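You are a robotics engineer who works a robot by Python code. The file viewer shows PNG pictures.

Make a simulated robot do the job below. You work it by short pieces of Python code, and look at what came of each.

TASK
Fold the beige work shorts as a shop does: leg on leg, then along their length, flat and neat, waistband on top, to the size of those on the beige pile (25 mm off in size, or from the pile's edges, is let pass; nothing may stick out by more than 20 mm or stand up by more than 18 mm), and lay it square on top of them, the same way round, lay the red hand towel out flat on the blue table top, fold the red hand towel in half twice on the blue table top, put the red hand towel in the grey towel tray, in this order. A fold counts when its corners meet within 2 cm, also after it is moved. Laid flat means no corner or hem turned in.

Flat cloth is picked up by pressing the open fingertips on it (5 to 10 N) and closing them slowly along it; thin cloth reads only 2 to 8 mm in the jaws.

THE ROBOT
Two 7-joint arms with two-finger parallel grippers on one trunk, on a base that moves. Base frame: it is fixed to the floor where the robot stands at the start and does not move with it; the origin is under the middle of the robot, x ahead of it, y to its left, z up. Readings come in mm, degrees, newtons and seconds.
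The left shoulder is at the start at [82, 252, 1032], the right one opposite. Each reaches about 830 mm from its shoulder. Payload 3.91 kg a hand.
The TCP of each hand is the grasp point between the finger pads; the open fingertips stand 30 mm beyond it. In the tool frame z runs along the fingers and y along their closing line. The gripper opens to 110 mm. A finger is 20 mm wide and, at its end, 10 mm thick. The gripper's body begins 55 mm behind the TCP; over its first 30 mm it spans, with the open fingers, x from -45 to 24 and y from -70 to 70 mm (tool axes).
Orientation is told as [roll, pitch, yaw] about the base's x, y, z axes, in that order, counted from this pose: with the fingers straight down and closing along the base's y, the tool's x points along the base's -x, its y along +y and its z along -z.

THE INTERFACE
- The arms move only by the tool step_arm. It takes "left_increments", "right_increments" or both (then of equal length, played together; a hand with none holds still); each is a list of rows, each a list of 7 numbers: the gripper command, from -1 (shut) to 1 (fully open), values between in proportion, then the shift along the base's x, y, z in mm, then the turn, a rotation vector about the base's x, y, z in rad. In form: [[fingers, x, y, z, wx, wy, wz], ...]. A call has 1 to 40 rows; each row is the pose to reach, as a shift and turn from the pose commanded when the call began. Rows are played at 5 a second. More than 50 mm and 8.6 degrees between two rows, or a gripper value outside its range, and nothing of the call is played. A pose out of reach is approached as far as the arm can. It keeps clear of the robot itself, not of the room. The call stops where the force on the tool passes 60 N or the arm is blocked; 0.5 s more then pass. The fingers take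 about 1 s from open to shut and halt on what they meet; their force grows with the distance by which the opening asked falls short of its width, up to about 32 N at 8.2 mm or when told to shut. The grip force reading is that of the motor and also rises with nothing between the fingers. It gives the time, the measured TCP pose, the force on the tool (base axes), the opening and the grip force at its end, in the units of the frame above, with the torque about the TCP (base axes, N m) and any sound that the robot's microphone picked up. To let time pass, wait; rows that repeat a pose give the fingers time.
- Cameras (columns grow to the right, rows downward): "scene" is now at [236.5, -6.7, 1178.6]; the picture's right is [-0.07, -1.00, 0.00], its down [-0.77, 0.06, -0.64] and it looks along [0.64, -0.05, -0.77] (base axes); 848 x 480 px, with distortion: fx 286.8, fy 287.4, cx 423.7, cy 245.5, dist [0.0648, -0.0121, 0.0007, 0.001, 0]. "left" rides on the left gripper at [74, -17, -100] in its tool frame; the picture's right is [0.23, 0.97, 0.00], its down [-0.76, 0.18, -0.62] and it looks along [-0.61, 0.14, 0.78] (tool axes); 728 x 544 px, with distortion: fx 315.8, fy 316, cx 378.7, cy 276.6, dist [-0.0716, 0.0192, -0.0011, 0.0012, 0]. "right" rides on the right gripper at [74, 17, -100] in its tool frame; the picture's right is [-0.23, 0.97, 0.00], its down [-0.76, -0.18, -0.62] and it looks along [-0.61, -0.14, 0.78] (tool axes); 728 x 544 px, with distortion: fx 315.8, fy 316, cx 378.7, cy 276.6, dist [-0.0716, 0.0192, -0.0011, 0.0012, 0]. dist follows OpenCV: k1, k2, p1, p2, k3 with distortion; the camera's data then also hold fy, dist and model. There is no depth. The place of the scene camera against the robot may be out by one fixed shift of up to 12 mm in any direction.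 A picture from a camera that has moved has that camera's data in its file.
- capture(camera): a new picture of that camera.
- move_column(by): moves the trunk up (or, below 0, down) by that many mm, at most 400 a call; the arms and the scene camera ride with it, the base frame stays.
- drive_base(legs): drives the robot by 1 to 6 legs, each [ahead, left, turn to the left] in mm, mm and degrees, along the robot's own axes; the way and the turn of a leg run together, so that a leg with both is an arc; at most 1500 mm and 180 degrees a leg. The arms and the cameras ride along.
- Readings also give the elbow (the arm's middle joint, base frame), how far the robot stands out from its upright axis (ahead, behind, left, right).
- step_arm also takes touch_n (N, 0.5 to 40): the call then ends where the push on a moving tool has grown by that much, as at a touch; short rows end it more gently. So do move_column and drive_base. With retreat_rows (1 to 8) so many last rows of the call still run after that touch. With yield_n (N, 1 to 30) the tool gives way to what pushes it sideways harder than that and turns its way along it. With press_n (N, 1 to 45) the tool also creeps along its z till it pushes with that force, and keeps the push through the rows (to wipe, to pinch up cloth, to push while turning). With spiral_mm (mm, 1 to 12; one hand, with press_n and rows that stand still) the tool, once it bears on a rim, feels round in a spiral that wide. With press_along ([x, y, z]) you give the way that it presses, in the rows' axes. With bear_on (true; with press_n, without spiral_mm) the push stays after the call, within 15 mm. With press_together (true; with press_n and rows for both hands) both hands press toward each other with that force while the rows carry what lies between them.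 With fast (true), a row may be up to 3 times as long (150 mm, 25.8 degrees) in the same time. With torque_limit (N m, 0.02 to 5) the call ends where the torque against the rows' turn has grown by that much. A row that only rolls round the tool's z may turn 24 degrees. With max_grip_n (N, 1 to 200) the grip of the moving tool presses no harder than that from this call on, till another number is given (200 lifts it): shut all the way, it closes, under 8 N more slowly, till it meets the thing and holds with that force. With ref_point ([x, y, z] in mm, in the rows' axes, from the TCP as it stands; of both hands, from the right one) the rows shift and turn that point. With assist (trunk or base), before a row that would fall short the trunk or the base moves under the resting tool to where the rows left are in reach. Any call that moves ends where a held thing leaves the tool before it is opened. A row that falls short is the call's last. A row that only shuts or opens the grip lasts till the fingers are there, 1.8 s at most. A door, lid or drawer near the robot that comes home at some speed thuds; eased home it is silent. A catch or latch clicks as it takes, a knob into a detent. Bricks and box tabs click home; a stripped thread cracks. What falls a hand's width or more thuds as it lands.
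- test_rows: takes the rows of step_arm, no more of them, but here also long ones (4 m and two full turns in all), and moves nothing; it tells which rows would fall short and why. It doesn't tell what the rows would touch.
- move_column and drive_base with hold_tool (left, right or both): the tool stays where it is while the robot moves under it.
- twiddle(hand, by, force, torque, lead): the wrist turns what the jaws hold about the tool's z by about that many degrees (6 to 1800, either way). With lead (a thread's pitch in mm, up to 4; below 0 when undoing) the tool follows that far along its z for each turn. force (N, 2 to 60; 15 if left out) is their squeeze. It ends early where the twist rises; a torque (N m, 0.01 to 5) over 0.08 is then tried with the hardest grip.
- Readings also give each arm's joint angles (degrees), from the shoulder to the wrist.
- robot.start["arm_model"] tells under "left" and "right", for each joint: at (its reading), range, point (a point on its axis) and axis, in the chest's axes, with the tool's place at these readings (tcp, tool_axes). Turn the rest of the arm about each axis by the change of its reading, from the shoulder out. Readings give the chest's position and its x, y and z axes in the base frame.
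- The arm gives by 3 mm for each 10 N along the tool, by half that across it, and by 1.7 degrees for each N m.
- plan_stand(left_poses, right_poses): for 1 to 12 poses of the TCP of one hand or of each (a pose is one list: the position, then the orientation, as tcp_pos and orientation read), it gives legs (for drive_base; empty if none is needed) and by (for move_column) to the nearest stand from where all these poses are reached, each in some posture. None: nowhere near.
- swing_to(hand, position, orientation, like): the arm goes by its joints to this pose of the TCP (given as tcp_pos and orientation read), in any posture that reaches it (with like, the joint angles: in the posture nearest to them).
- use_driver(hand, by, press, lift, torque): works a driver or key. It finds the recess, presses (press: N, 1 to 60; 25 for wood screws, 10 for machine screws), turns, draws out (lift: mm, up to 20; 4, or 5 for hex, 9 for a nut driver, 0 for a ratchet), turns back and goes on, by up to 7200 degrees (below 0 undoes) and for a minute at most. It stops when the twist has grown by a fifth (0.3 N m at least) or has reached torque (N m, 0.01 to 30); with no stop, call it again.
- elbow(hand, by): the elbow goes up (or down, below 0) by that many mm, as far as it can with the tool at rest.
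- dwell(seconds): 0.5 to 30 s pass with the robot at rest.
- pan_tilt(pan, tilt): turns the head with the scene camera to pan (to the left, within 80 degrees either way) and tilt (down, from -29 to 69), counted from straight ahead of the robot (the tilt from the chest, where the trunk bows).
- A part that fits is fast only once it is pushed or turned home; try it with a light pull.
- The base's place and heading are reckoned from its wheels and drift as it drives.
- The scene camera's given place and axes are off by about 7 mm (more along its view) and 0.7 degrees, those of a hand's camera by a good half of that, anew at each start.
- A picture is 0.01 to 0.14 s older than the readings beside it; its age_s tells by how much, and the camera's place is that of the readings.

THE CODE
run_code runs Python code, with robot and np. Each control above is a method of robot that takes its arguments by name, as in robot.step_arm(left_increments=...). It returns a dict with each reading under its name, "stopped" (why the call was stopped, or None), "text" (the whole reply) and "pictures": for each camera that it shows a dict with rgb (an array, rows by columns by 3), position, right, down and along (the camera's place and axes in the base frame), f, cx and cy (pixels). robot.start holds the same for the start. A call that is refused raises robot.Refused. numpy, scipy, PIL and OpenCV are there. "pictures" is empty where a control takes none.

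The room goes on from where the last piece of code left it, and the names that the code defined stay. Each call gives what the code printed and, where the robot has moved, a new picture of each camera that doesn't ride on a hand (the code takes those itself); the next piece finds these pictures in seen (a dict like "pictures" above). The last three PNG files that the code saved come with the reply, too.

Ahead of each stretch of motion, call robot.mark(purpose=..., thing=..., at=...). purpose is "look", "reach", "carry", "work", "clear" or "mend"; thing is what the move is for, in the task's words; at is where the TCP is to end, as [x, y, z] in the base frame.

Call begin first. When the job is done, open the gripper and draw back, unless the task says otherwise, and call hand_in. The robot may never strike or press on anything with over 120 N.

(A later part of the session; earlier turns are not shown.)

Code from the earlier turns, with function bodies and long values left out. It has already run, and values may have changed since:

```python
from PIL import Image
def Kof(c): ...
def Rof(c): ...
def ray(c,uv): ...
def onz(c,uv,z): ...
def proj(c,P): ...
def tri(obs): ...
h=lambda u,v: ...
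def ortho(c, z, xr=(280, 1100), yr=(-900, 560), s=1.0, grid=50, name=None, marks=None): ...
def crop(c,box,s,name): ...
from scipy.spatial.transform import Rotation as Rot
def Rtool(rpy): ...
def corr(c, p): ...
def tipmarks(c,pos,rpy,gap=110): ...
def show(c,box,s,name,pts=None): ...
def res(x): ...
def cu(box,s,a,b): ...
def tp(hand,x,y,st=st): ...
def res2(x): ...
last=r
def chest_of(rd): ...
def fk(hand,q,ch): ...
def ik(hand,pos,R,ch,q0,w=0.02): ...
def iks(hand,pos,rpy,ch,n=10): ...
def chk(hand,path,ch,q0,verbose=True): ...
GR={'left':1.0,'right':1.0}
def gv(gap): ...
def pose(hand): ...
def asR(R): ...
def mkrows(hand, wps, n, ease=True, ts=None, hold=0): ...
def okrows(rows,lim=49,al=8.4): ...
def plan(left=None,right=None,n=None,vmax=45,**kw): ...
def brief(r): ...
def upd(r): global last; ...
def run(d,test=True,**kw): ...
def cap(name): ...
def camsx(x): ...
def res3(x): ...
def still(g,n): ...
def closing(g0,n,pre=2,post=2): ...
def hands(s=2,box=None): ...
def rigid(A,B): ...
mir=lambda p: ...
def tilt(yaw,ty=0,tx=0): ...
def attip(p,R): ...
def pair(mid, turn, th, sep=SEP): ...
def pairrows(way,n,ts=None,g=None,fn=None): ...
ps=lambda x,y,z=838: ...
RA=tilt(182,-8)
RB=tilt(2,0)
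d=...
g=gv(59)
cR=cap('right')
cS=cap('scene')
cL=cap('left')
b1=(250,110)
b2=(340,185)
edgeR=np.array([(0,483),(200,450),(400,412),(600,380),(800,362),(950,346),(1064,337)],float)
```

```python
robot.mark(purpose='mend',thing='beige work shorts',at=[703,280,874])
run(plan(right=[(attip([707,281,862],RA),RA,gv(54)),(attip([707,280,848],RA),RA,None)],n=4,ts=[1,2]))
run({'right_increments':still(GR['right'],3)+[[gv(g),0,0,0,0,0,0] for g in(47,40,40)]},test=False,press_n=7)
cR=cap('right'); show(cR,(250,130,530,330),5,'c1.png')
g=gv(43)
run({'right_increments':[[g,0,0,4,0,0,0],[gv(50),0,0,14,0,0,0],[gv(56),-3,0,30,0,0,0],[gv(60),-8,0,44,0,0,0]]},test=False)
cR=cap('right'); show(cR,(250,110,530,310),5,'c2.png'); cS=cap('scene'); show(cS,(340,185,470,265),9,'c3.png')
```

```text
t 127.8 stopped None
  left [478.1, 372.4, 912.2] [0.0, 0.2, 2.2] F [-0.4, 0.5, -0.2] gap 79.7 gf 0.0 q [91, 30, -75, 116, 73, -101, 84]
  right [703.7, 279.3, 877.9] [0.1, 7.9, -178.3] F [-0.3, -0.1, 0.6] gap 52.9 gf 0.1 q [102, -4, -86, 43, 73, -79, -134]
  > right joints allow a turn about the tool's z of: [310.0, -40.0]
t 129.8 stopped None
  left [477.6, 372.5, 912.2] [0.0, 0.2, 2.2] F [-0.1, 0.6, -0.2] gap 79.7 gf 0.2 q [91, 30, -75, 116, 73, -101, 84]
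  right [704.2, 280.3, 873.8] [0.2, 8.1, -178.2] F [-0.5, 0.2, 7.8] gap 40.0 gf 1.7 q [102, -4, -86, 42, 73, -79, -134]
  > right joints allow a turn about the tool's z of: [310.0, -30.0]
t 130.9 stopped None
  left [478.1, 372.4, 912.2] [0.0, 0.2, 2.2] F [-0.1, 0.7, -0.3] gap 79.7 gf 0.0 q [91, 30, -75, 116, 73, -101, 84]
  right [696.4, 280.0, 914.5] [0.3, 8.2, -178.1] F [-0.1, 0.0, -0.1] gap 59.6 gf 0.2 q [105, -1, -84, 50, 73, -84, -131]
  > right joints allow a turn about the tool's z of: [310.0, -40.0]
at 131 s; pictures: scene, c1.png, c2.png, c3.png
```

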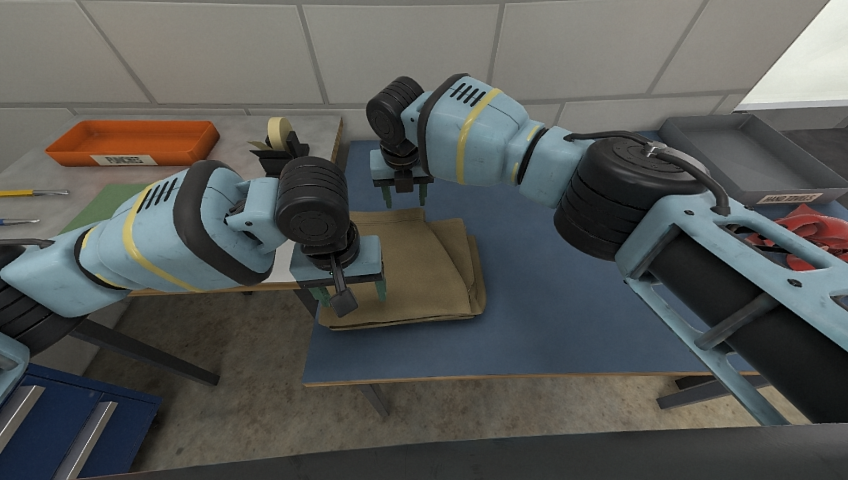

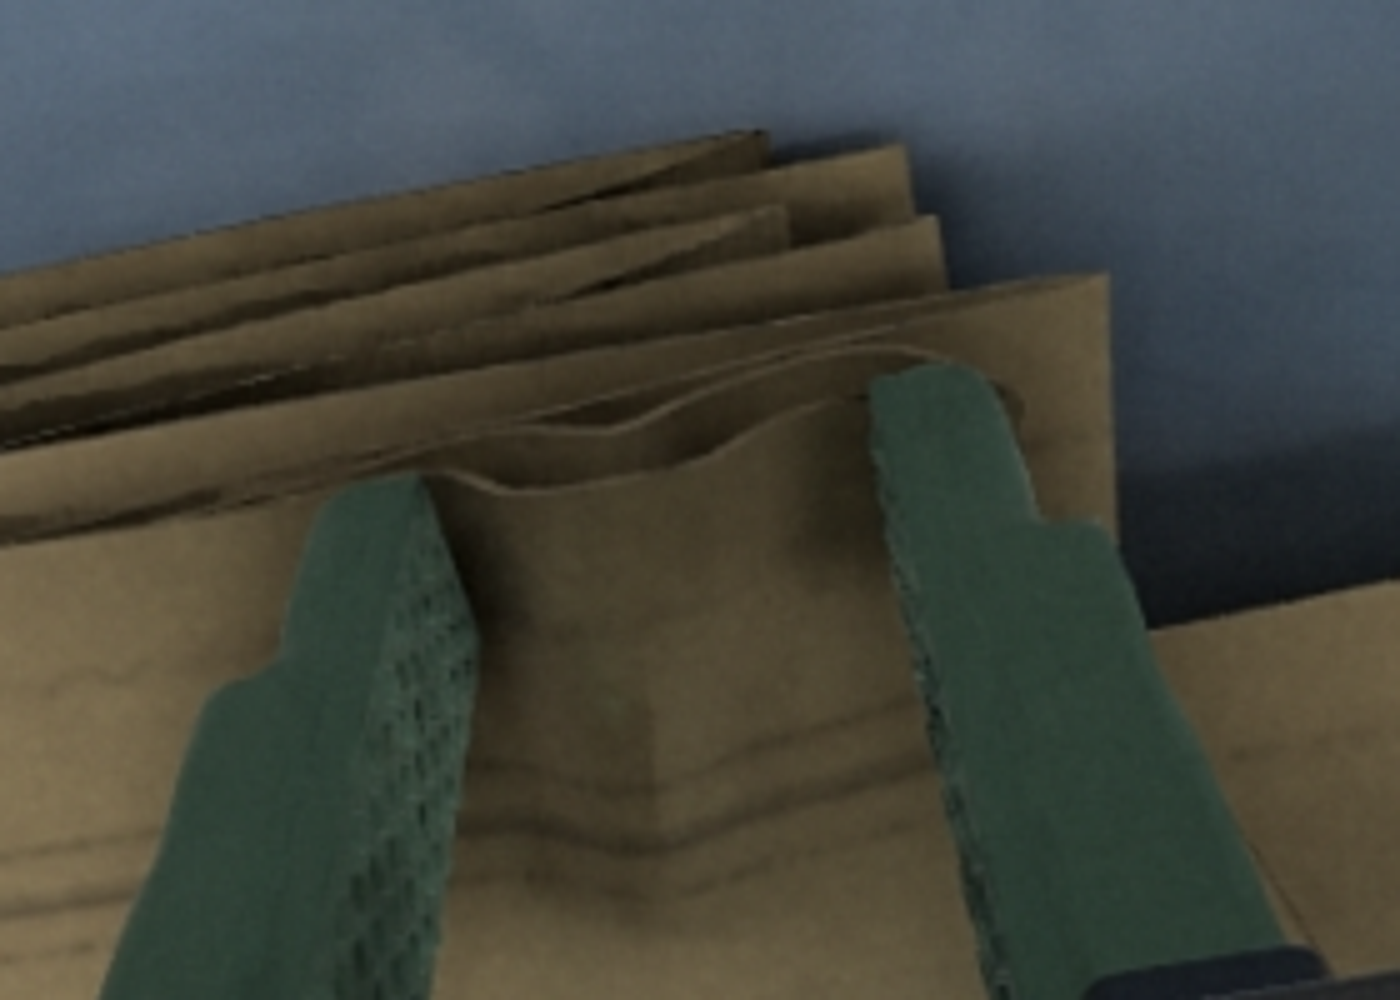

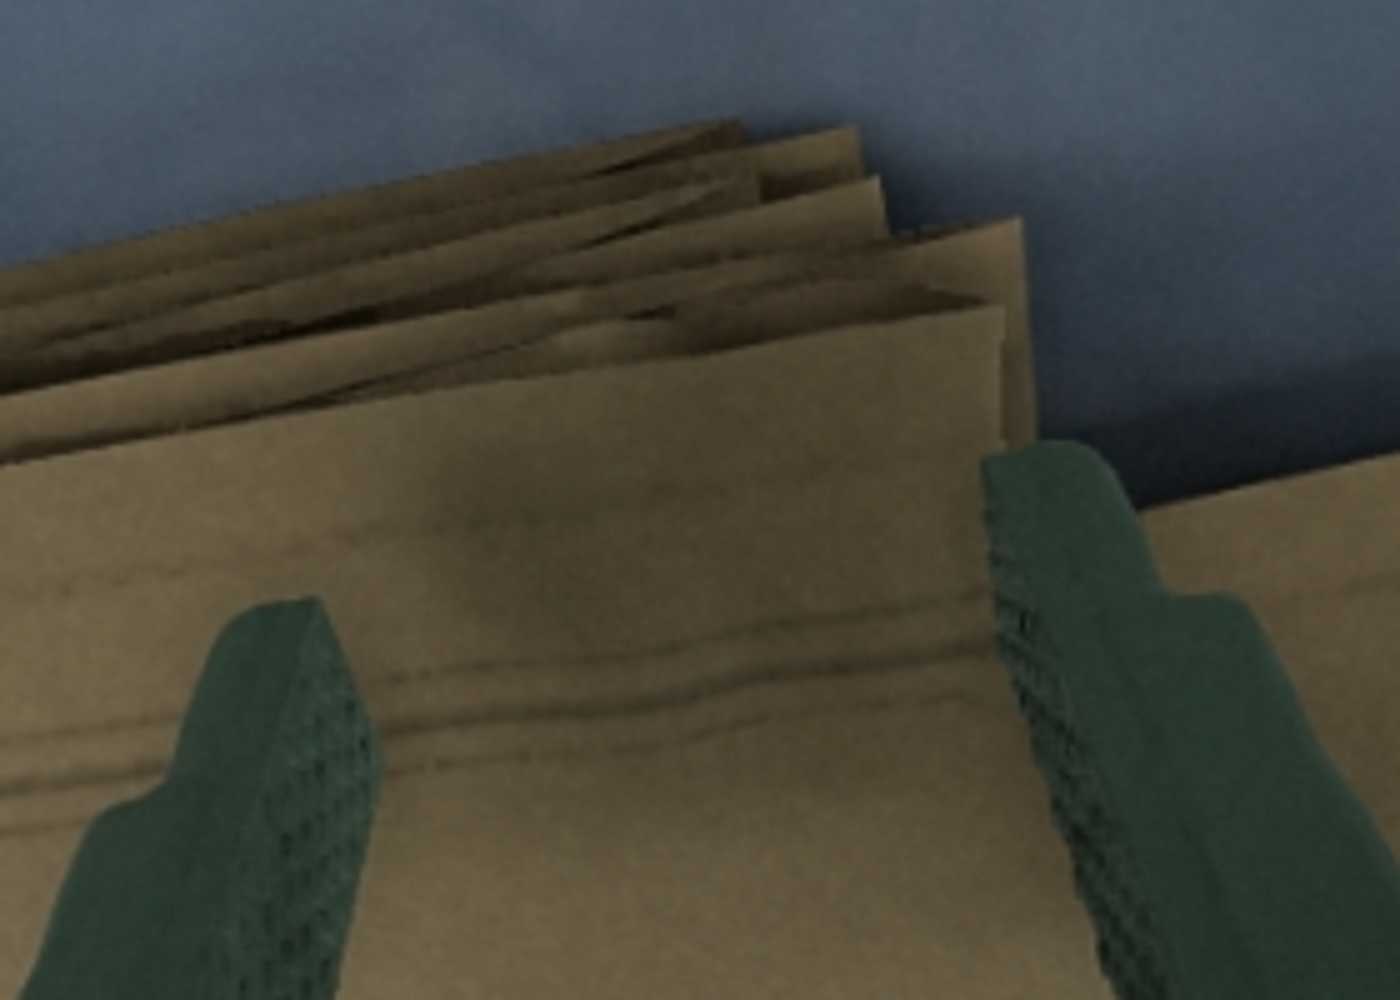

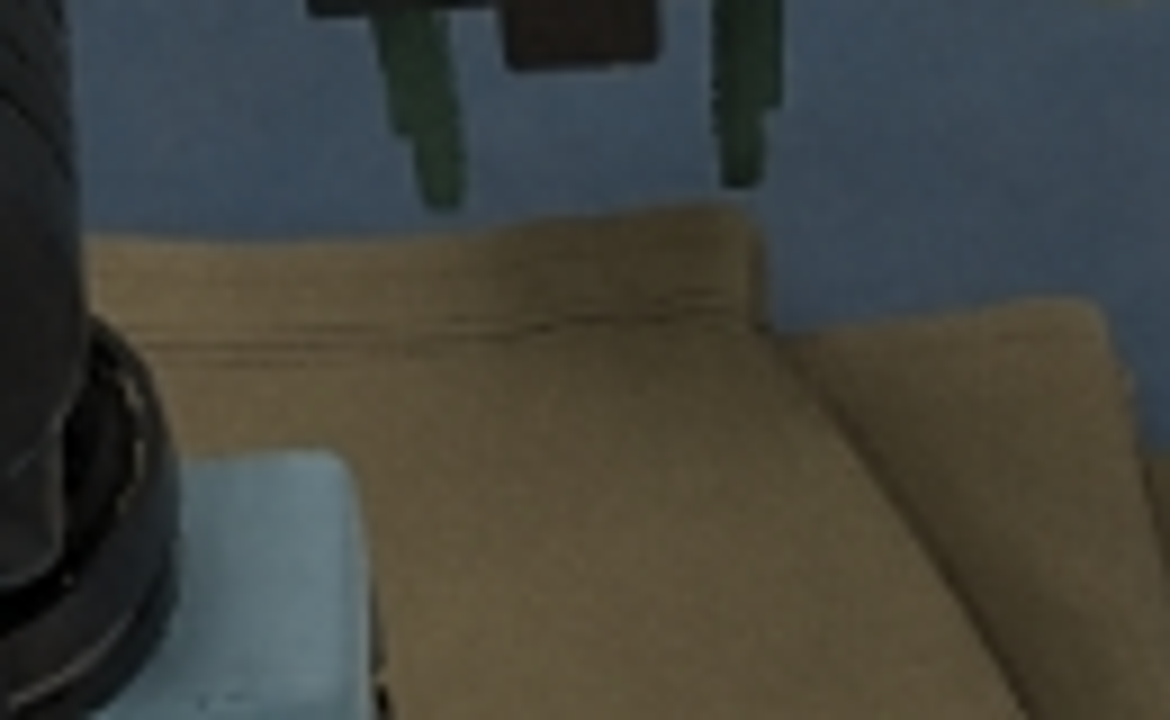

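```python
robot.mark(purpose='work',thing='beige work shorts',at=[476,238,872])
d=plan(left=[([478,345,915],None,None),([477,250,905],None,None),(attip([476,236,852],RB),RB,None)],
       right=[([640,130,975],tilt(150,-4),None),([560,-10,1010],tilt(110,0),None),([520,-50,1020],tilt(90,0),None)],n=18,ts=[1.6,2.8,3.6])
run(d)
run({'left_increments':still(GR['left'],6)},test=False,press_n=8)
robot.mark(purpose='clear',thing='beige work shorts',at=[480,300,1020])
run(plan(left=[([476,238,915],None,None),([480,290,1010],tilt(-20,0),gv(60))],n=7,ts=[1,3]))
cL=cap('left'); cS=cap('scene'); show(cL,(0,0,728,400),2,'c1.png')
```

```text
Traceback (most recent call last):
  File "code55", line 3, in <module>
    d=plan(left=[([478,345,915],None,None),([477,250,905],None,None),(attip([476,236,852],RB),RB,None)],
  File "code12", line 34, in plan
    raise Exception('too long')
Exception: too long
at 131 s; pictures: none, as the robot has not moved
```

```python
d=plan(left=[([478,345,915],None,None),([477,250,905],None,None),(attip([476,236,852],RB),RB,None)],
       right=[([640,130,975],tilt(150,-4),None),([560,-10,1010],tilt(110,0),None),([520,-50,1020],tilt(90,0),None)],ts=[1.6,2.8,3.6])
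run(d)
run({'left_increments':still(GR['left'],6)},test=False,press_n=8)
robot.mark(purpose='clear',thing='beige work shorts',at=[470,290,1000])
run(plan(left=[([476,238,915],None,None),([470,290,1000],tilt(-10,0),gv(60))],ts=[1,3]))
cL=cap('left'); cS=cap('scene'); show(cL,(0,0,728,400),2,'c1.png')
```

```text
t 135.2 stopped None
  left [476.0, 236.0, 881.9] [0.0, 0.2, 1.7] F [-0.3, 0.8, -0.3] gap 79.7 gf 0.0 q [91, 7, -81, 98, 68, -99, 89]
  right [519.9, -50.5, 1019.6] [0.0, -0.1, 89.8] F [0.2, 0.0, -0.2] gap 59.6 gf 0.1 q [105, 63, -71, 112, 91, -102, -41]
  > left joints allow a turn about the tool's z of: [260.0, -90.0]
  > right joints allow a turn about the tool's z of: [210.0, -130.0]
t 136.6 stopped None
  left [475.9, 235.9, 871.9] [0.2, 0.2, 1.6] F [-0.3, 1.0, 5.7] gap 79.7 gf 0.2 q [90, 7, -81, 97, 67, -98, 88]
  right [519.7, -50.5, 1019.8] [0.1, -0.1, 89.9] F [0.1, 0.0, -0.3] gap 59.6 gf 0.1 q [105, 63, -71, 112, 91, -102, -41]
  > left joints allow a turn about the tool's z of: [260.0, -90.0]
t 138.1 stopped None
  left [469.2, 290.4, 997.9] [-0.1, -0.3, -9.9] F [-0.5, 0.2, -0.5] gap 59.8 gf 0.0 q [108, 16, -80, 110, 88, -100, 82]
  right [519.9, -50.6, 1019.2] [0.1, -0.1, 89.9] F [0.2, -0.1, -0.3] gap 59.6 gf 0.0 q [105, 63, -71, 112, 91, -102, -41]
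  > left joints allow a turn about the tool's z of: [250.0, -90.0]
at 138 s; pictures: scene, c1.png
```

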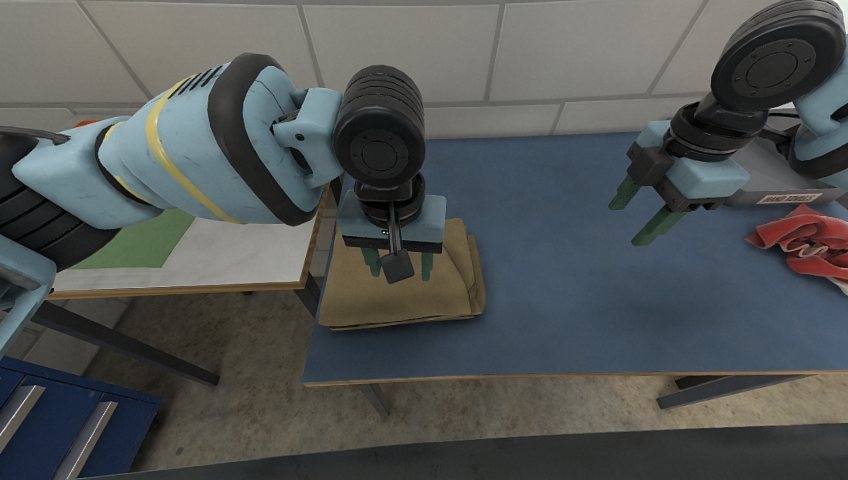

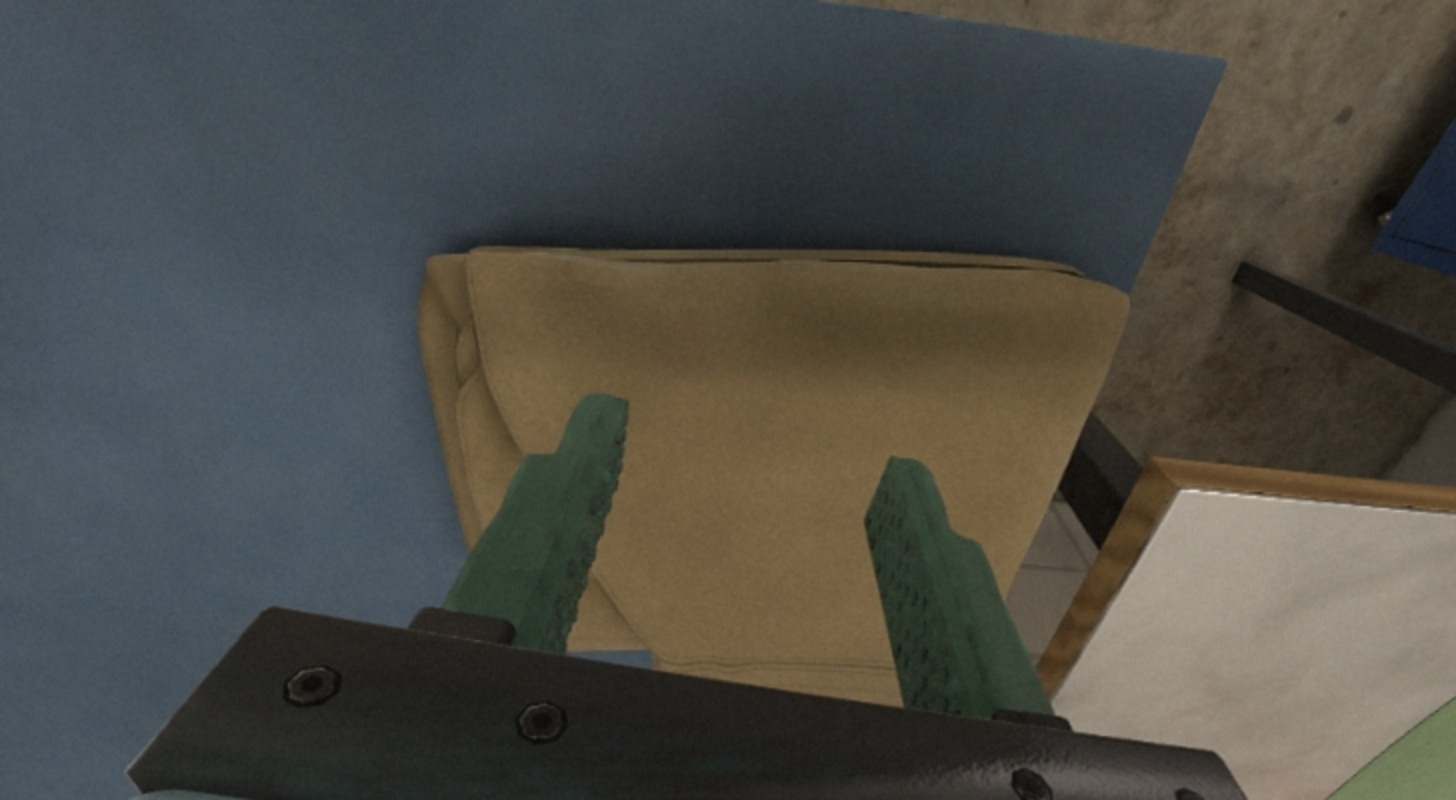

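```python
cRp=cap('right'); show(cRp,(200,150,560,400),4,'c1.png')
robot.mark(purpose='reach',thing='red hand towel',at=[520,-400,1000])
upd(robot.drive_base(legs=[[45,-676,0]]))
for k in ('robot x, y, heading','chest position','stands out'): print(k,last[k])
cL,cR,cS=cap('left'),cap('right'),cap('scene')
show(cR,(0,0,728,400),2,'c2.png'); show(cL,(0,0,728,400),2,'c3.png')
```

```text
t 144.5 stopped None
  left [513.3, -395.8, 997.7] [-0.1, -0.3, -10.8] F [-0.1, 0.5, -0.2] gap 59.8 gf 0.1 q [108, 16, -80, 109, 87, -100, 82]
  right [557.0, -737.0, 1019.7] [0.1, -0.1, 88.9] F [-0.1, -0.2, -0.2] gap 59.6 gf 0.0 q [105, 63, -71, 112, 91, -102, -41]
robot x, y, heading [116.1, -400.5, -1.3]
chest position [149.1, -401.6, 1172.2]
stands out [510.0, 280.0, 380.0, 610.0]
at 144 s; pictures: scene, c1.png, c2.png, c3.png
```

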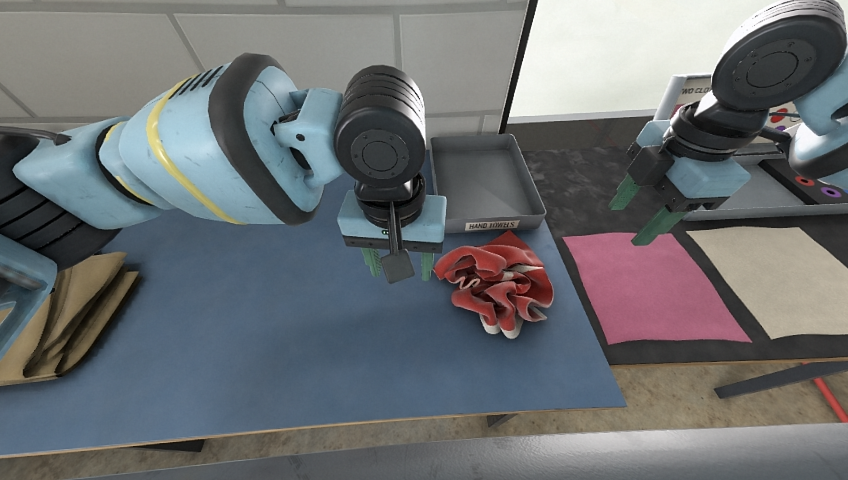

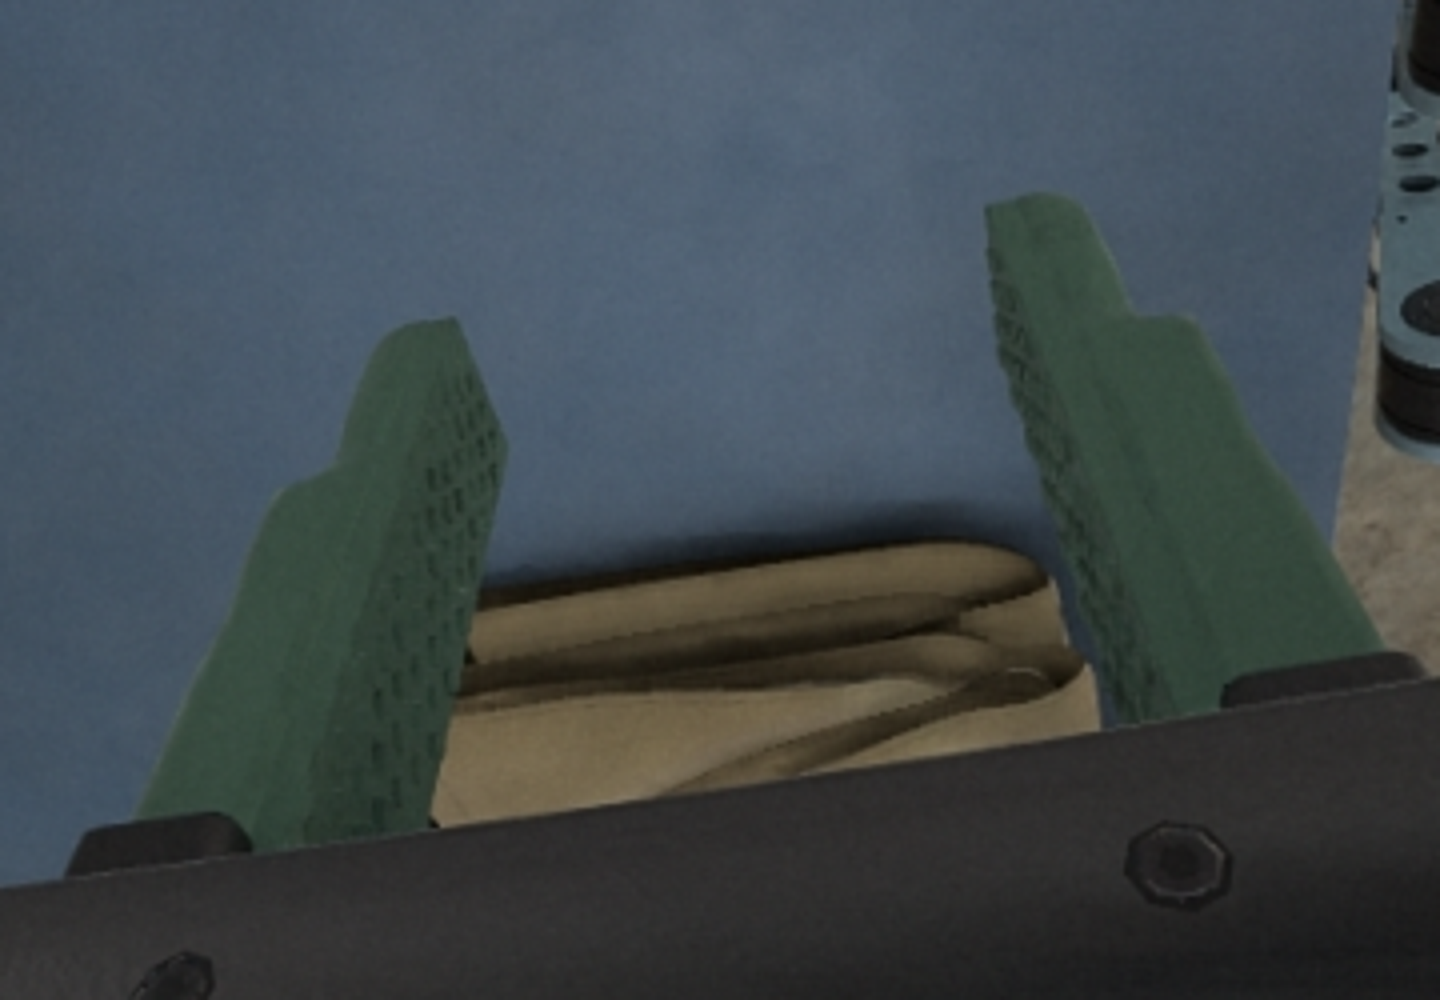

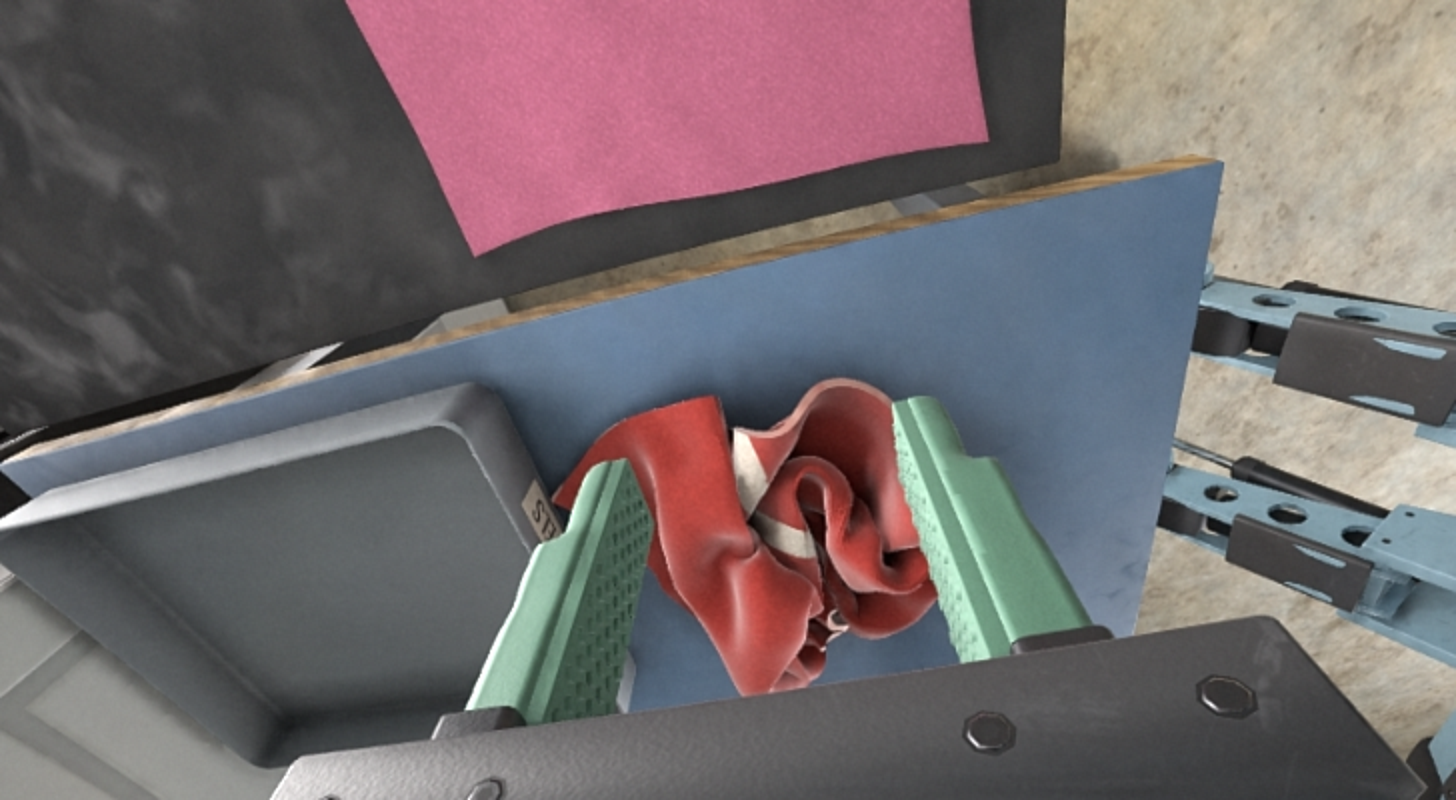

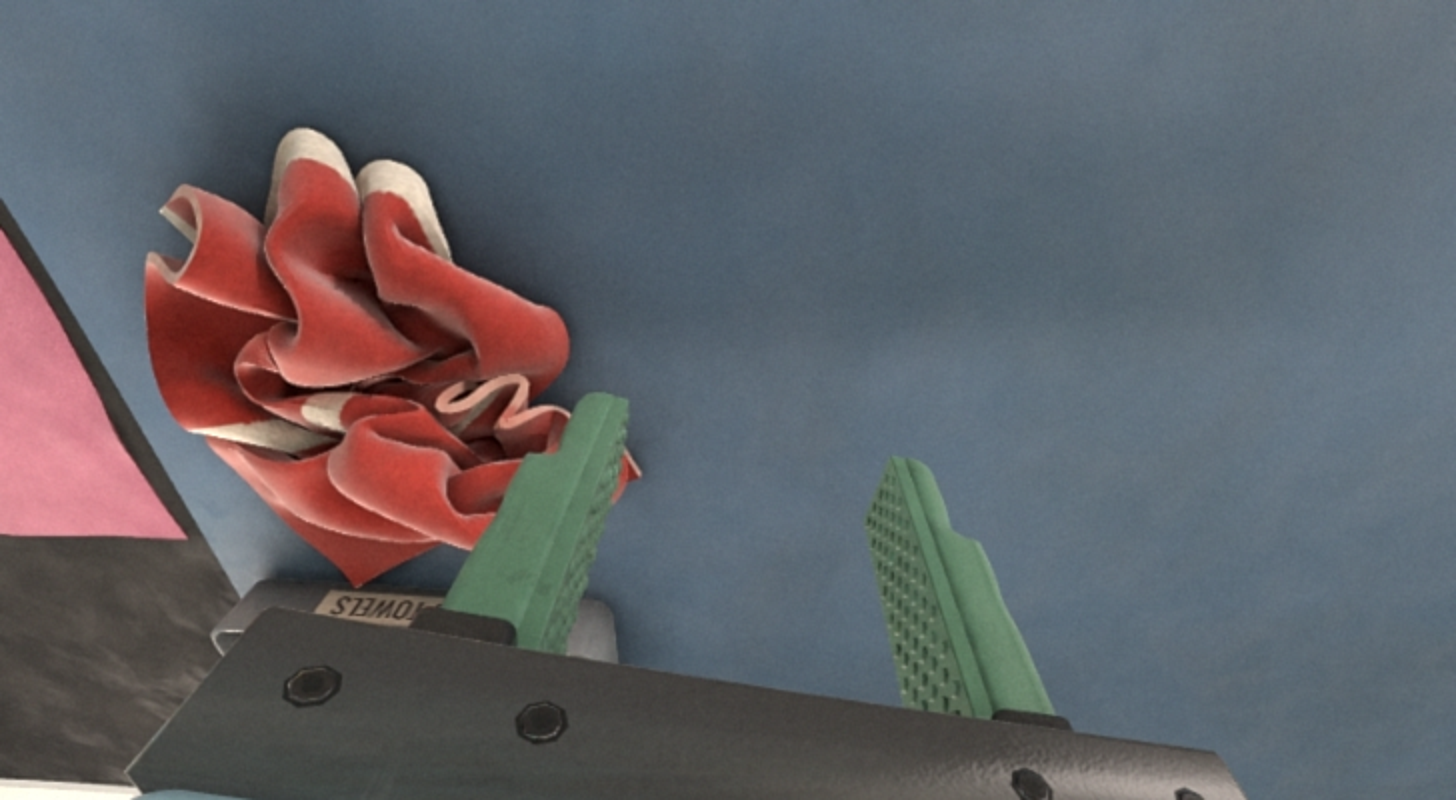

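```python
for a,b in[(1010,712),(1090,690),(1030,668)]:
    o,dd=ray(cRp,cu((200,150),4,a,b)); print('fold loop',o+dd*(176-o[1])/dd[1])
show(cS,(425,220,570,350),9,'c1.png')
im=Image.fromarray(cL['rgb']).crop((55,45,340,310)).rotate(180).resize((1282,1192),Image.BICUBIC); im.save('c2.png')
ortho(cS,810,xr=(400,800),yr=(-780,-380),s=3,grid=50,name='c3.png');
TL,TR,TS=cL,cR,cS
```

```text
fold loop [483.  176.  855.8]
fold loop [458.  176.  852.4]
fold loop [473.7 176.  839.4]
at 144 s; pictures: c1.png, c2.png, c3.png
```

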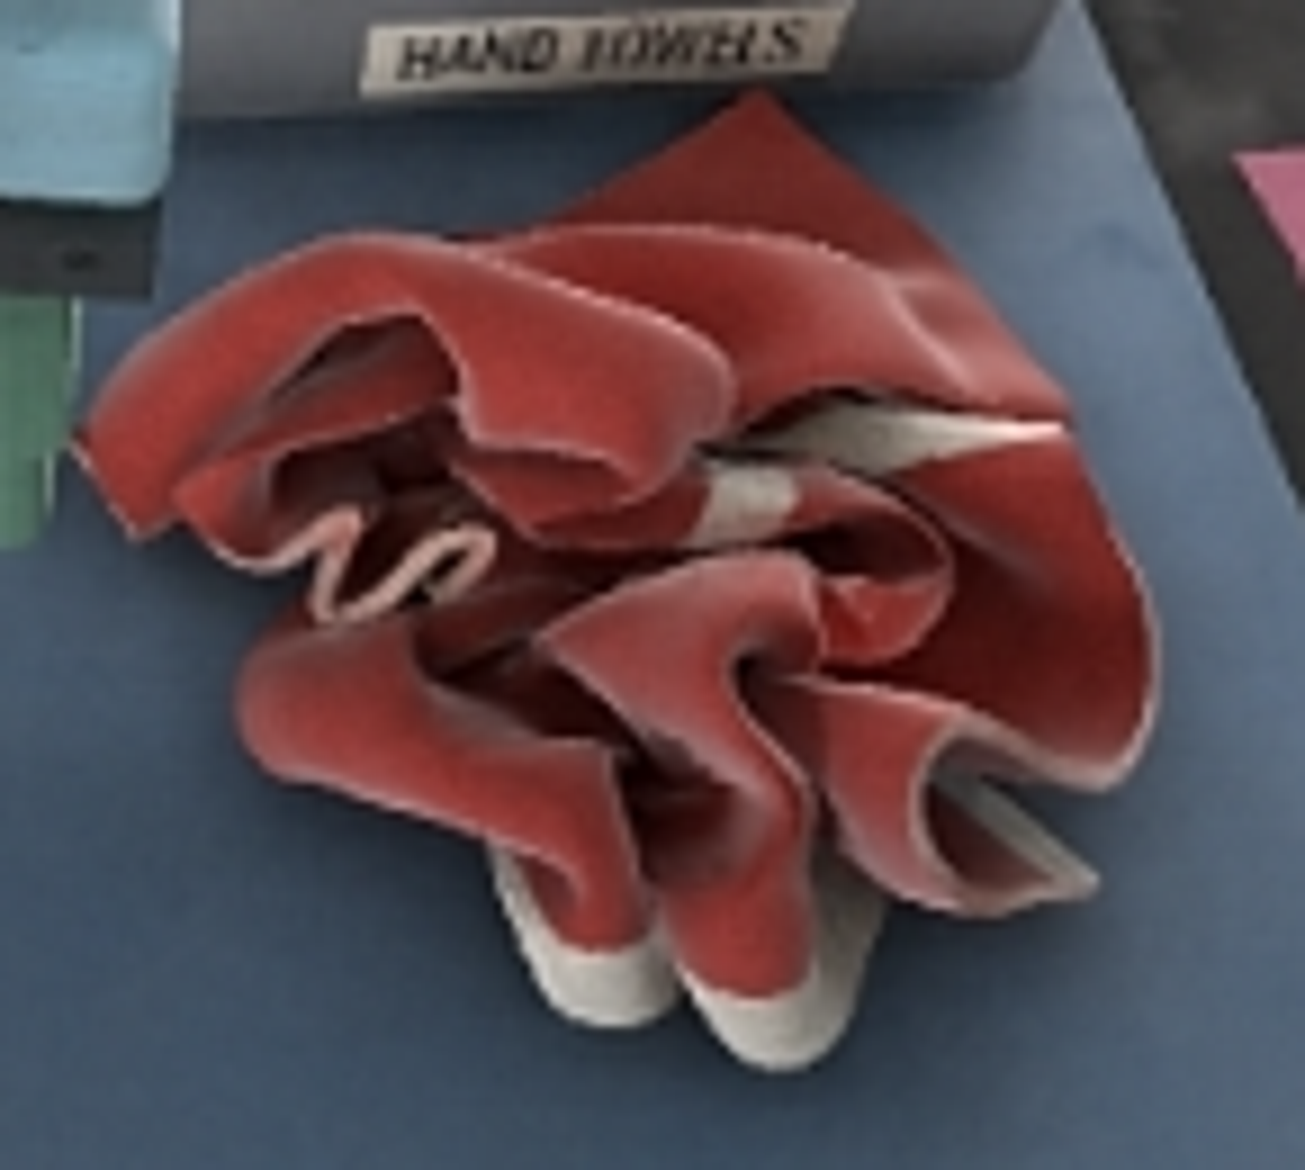

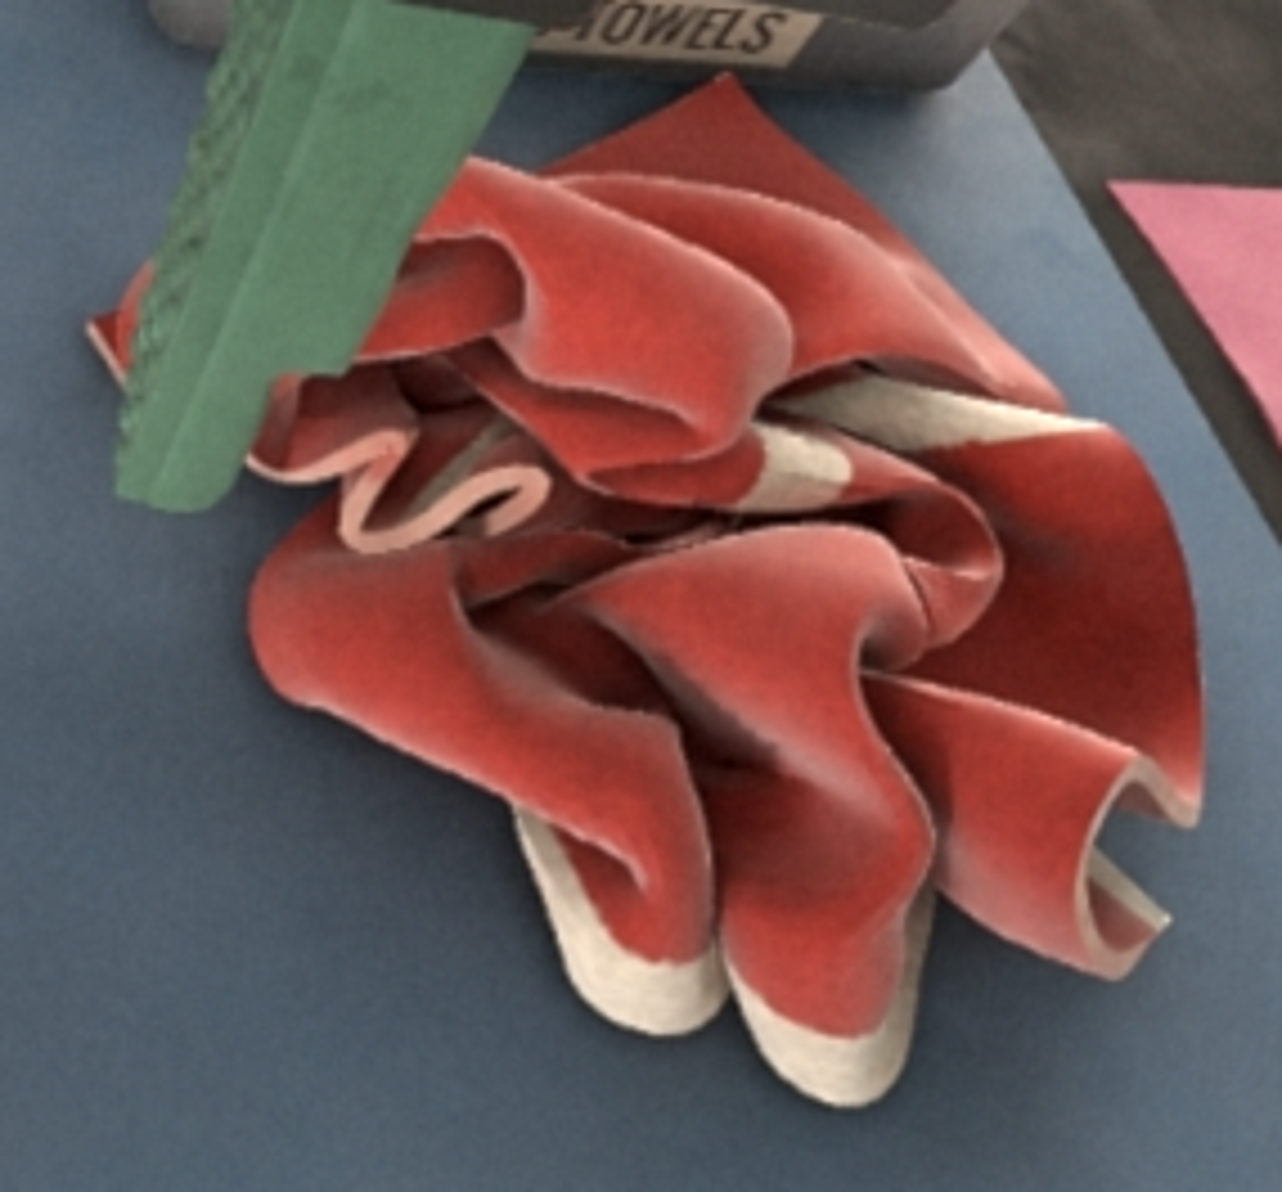

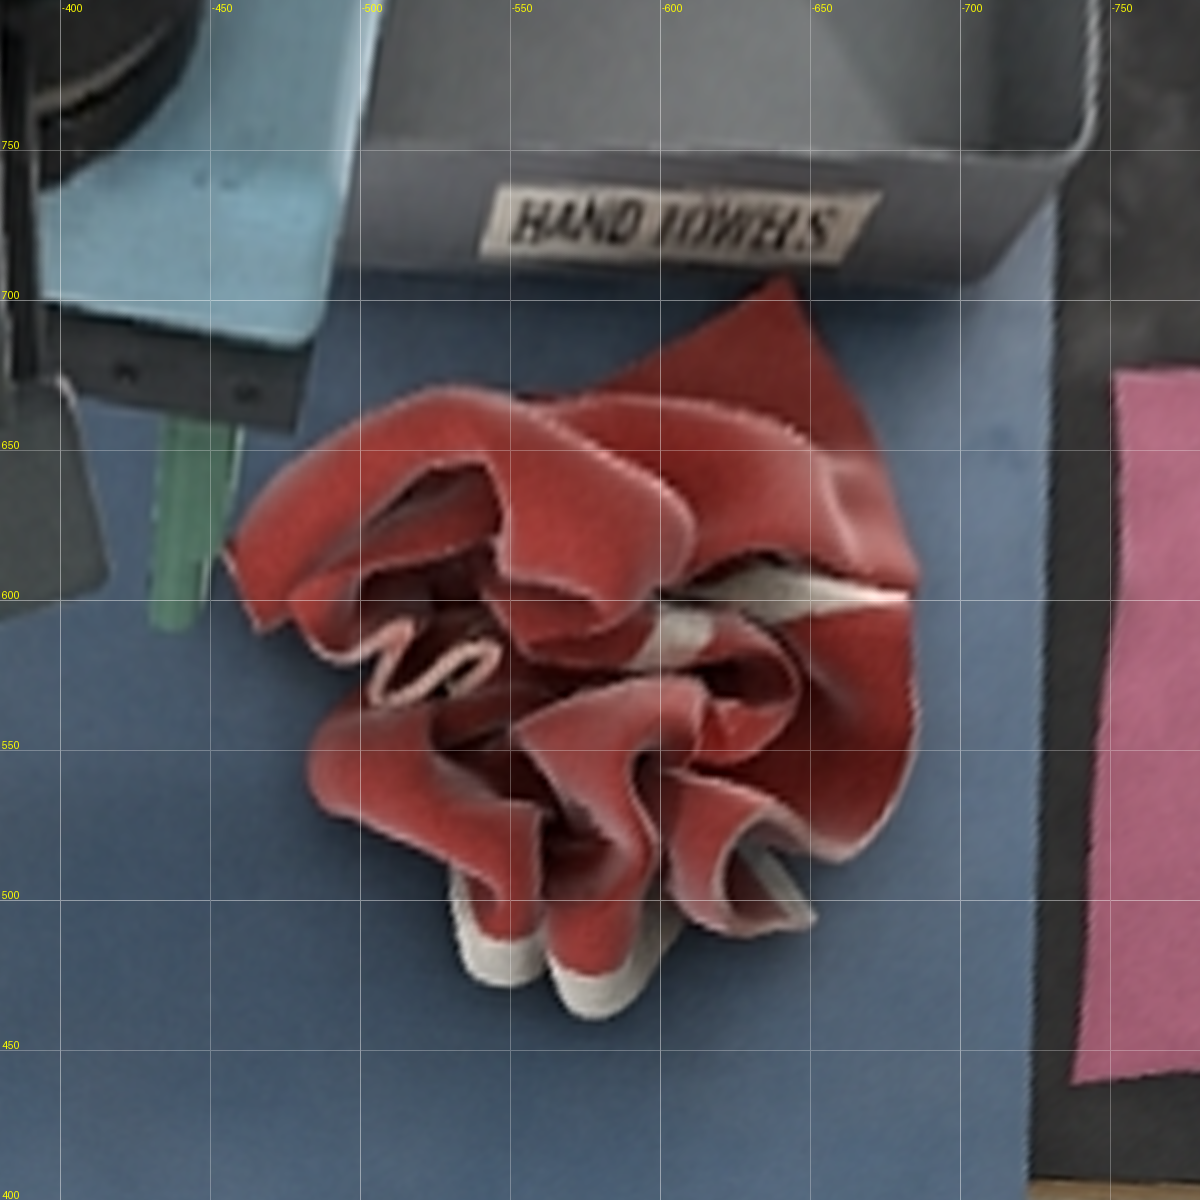

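```python
print('C1',tri([(TS,cu((425,220),9,760,88)),(TL,h(359,586)),(TR,h(555,500))]))
print('rim near right',tri([(TS,(545,214)),(TR,h(455,426))]), 'label',tri([(TS,cu((425,220),9,832,70)),(TL,h(316,610))]))
def lean(yaw,deg,axis_heading):
    a=np.radians(axis_heading); return Rot.from_rotvec(np.radians(deg)*np.array([np.cos(a),np.sin(a),0])).as_matrix()@Rtool([0,0,yaw])
RC=lean(203,-10,113); print(RC[:,2])
RW=tilt(-90,0,-35); print(RW[:,2])
robot.mark(purpose='reach',thing='red hand towel',at=[664,-629,900])
d=plan(left=[([540,-190,1010],RW,gv(70))],right=[([615,-680,985],lean(150,-5,113),gv(50)),(attip([668,-627,880],RC),RC,gv(44))],ts=None)
run(d)
cL,cR=hands(); ortho(cR,805,xr=(560,760),yr=(-740,-500),s=4,grid=20,name='c3.png',marks=[(668+s*22*np.cos(np.radians(113)),-627+s*22*np.sin(np.radians(113))) for s in(-1,1)]);
```

```text
C1 (array([ 707.2, -641.1,  808.7]), [1.6, 1.0, 0.8])
rim near right (array([ 713.4, -714.1,  847.9]), [0.0, 0.0]) label (array([ 691.5, -645.7,  840.9]), [3.9, 3.9])
[ 0.2  0.1 -1. ]
[ 0.  -0.6 -0.8]
t 148.6 stopped None
  left [539.6, -190.5, 1010.3] [0.1, -35.1, -90.0] F [-0.6, 0.5, -0.3] gap 68.8 gf 0.1 q [91, 66, -62, 120, 107, -72, -39]
  right [663.0, -629.8, 909.7] [-0.1, 10.0, -157.1] F [-0.2, -0.4, -0.3] gap 44.6 gf 0.0 q [98, 42, -79, 95, 74, -82, -152]
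  > left joints allow a turn about the tool's z of: [130.0, -210.0]
  > right joints allow a turn about the tool's z of: [340.0, -20.0]
at 149 s; pictures: scene, c1.png, c2.png, c3.png
```

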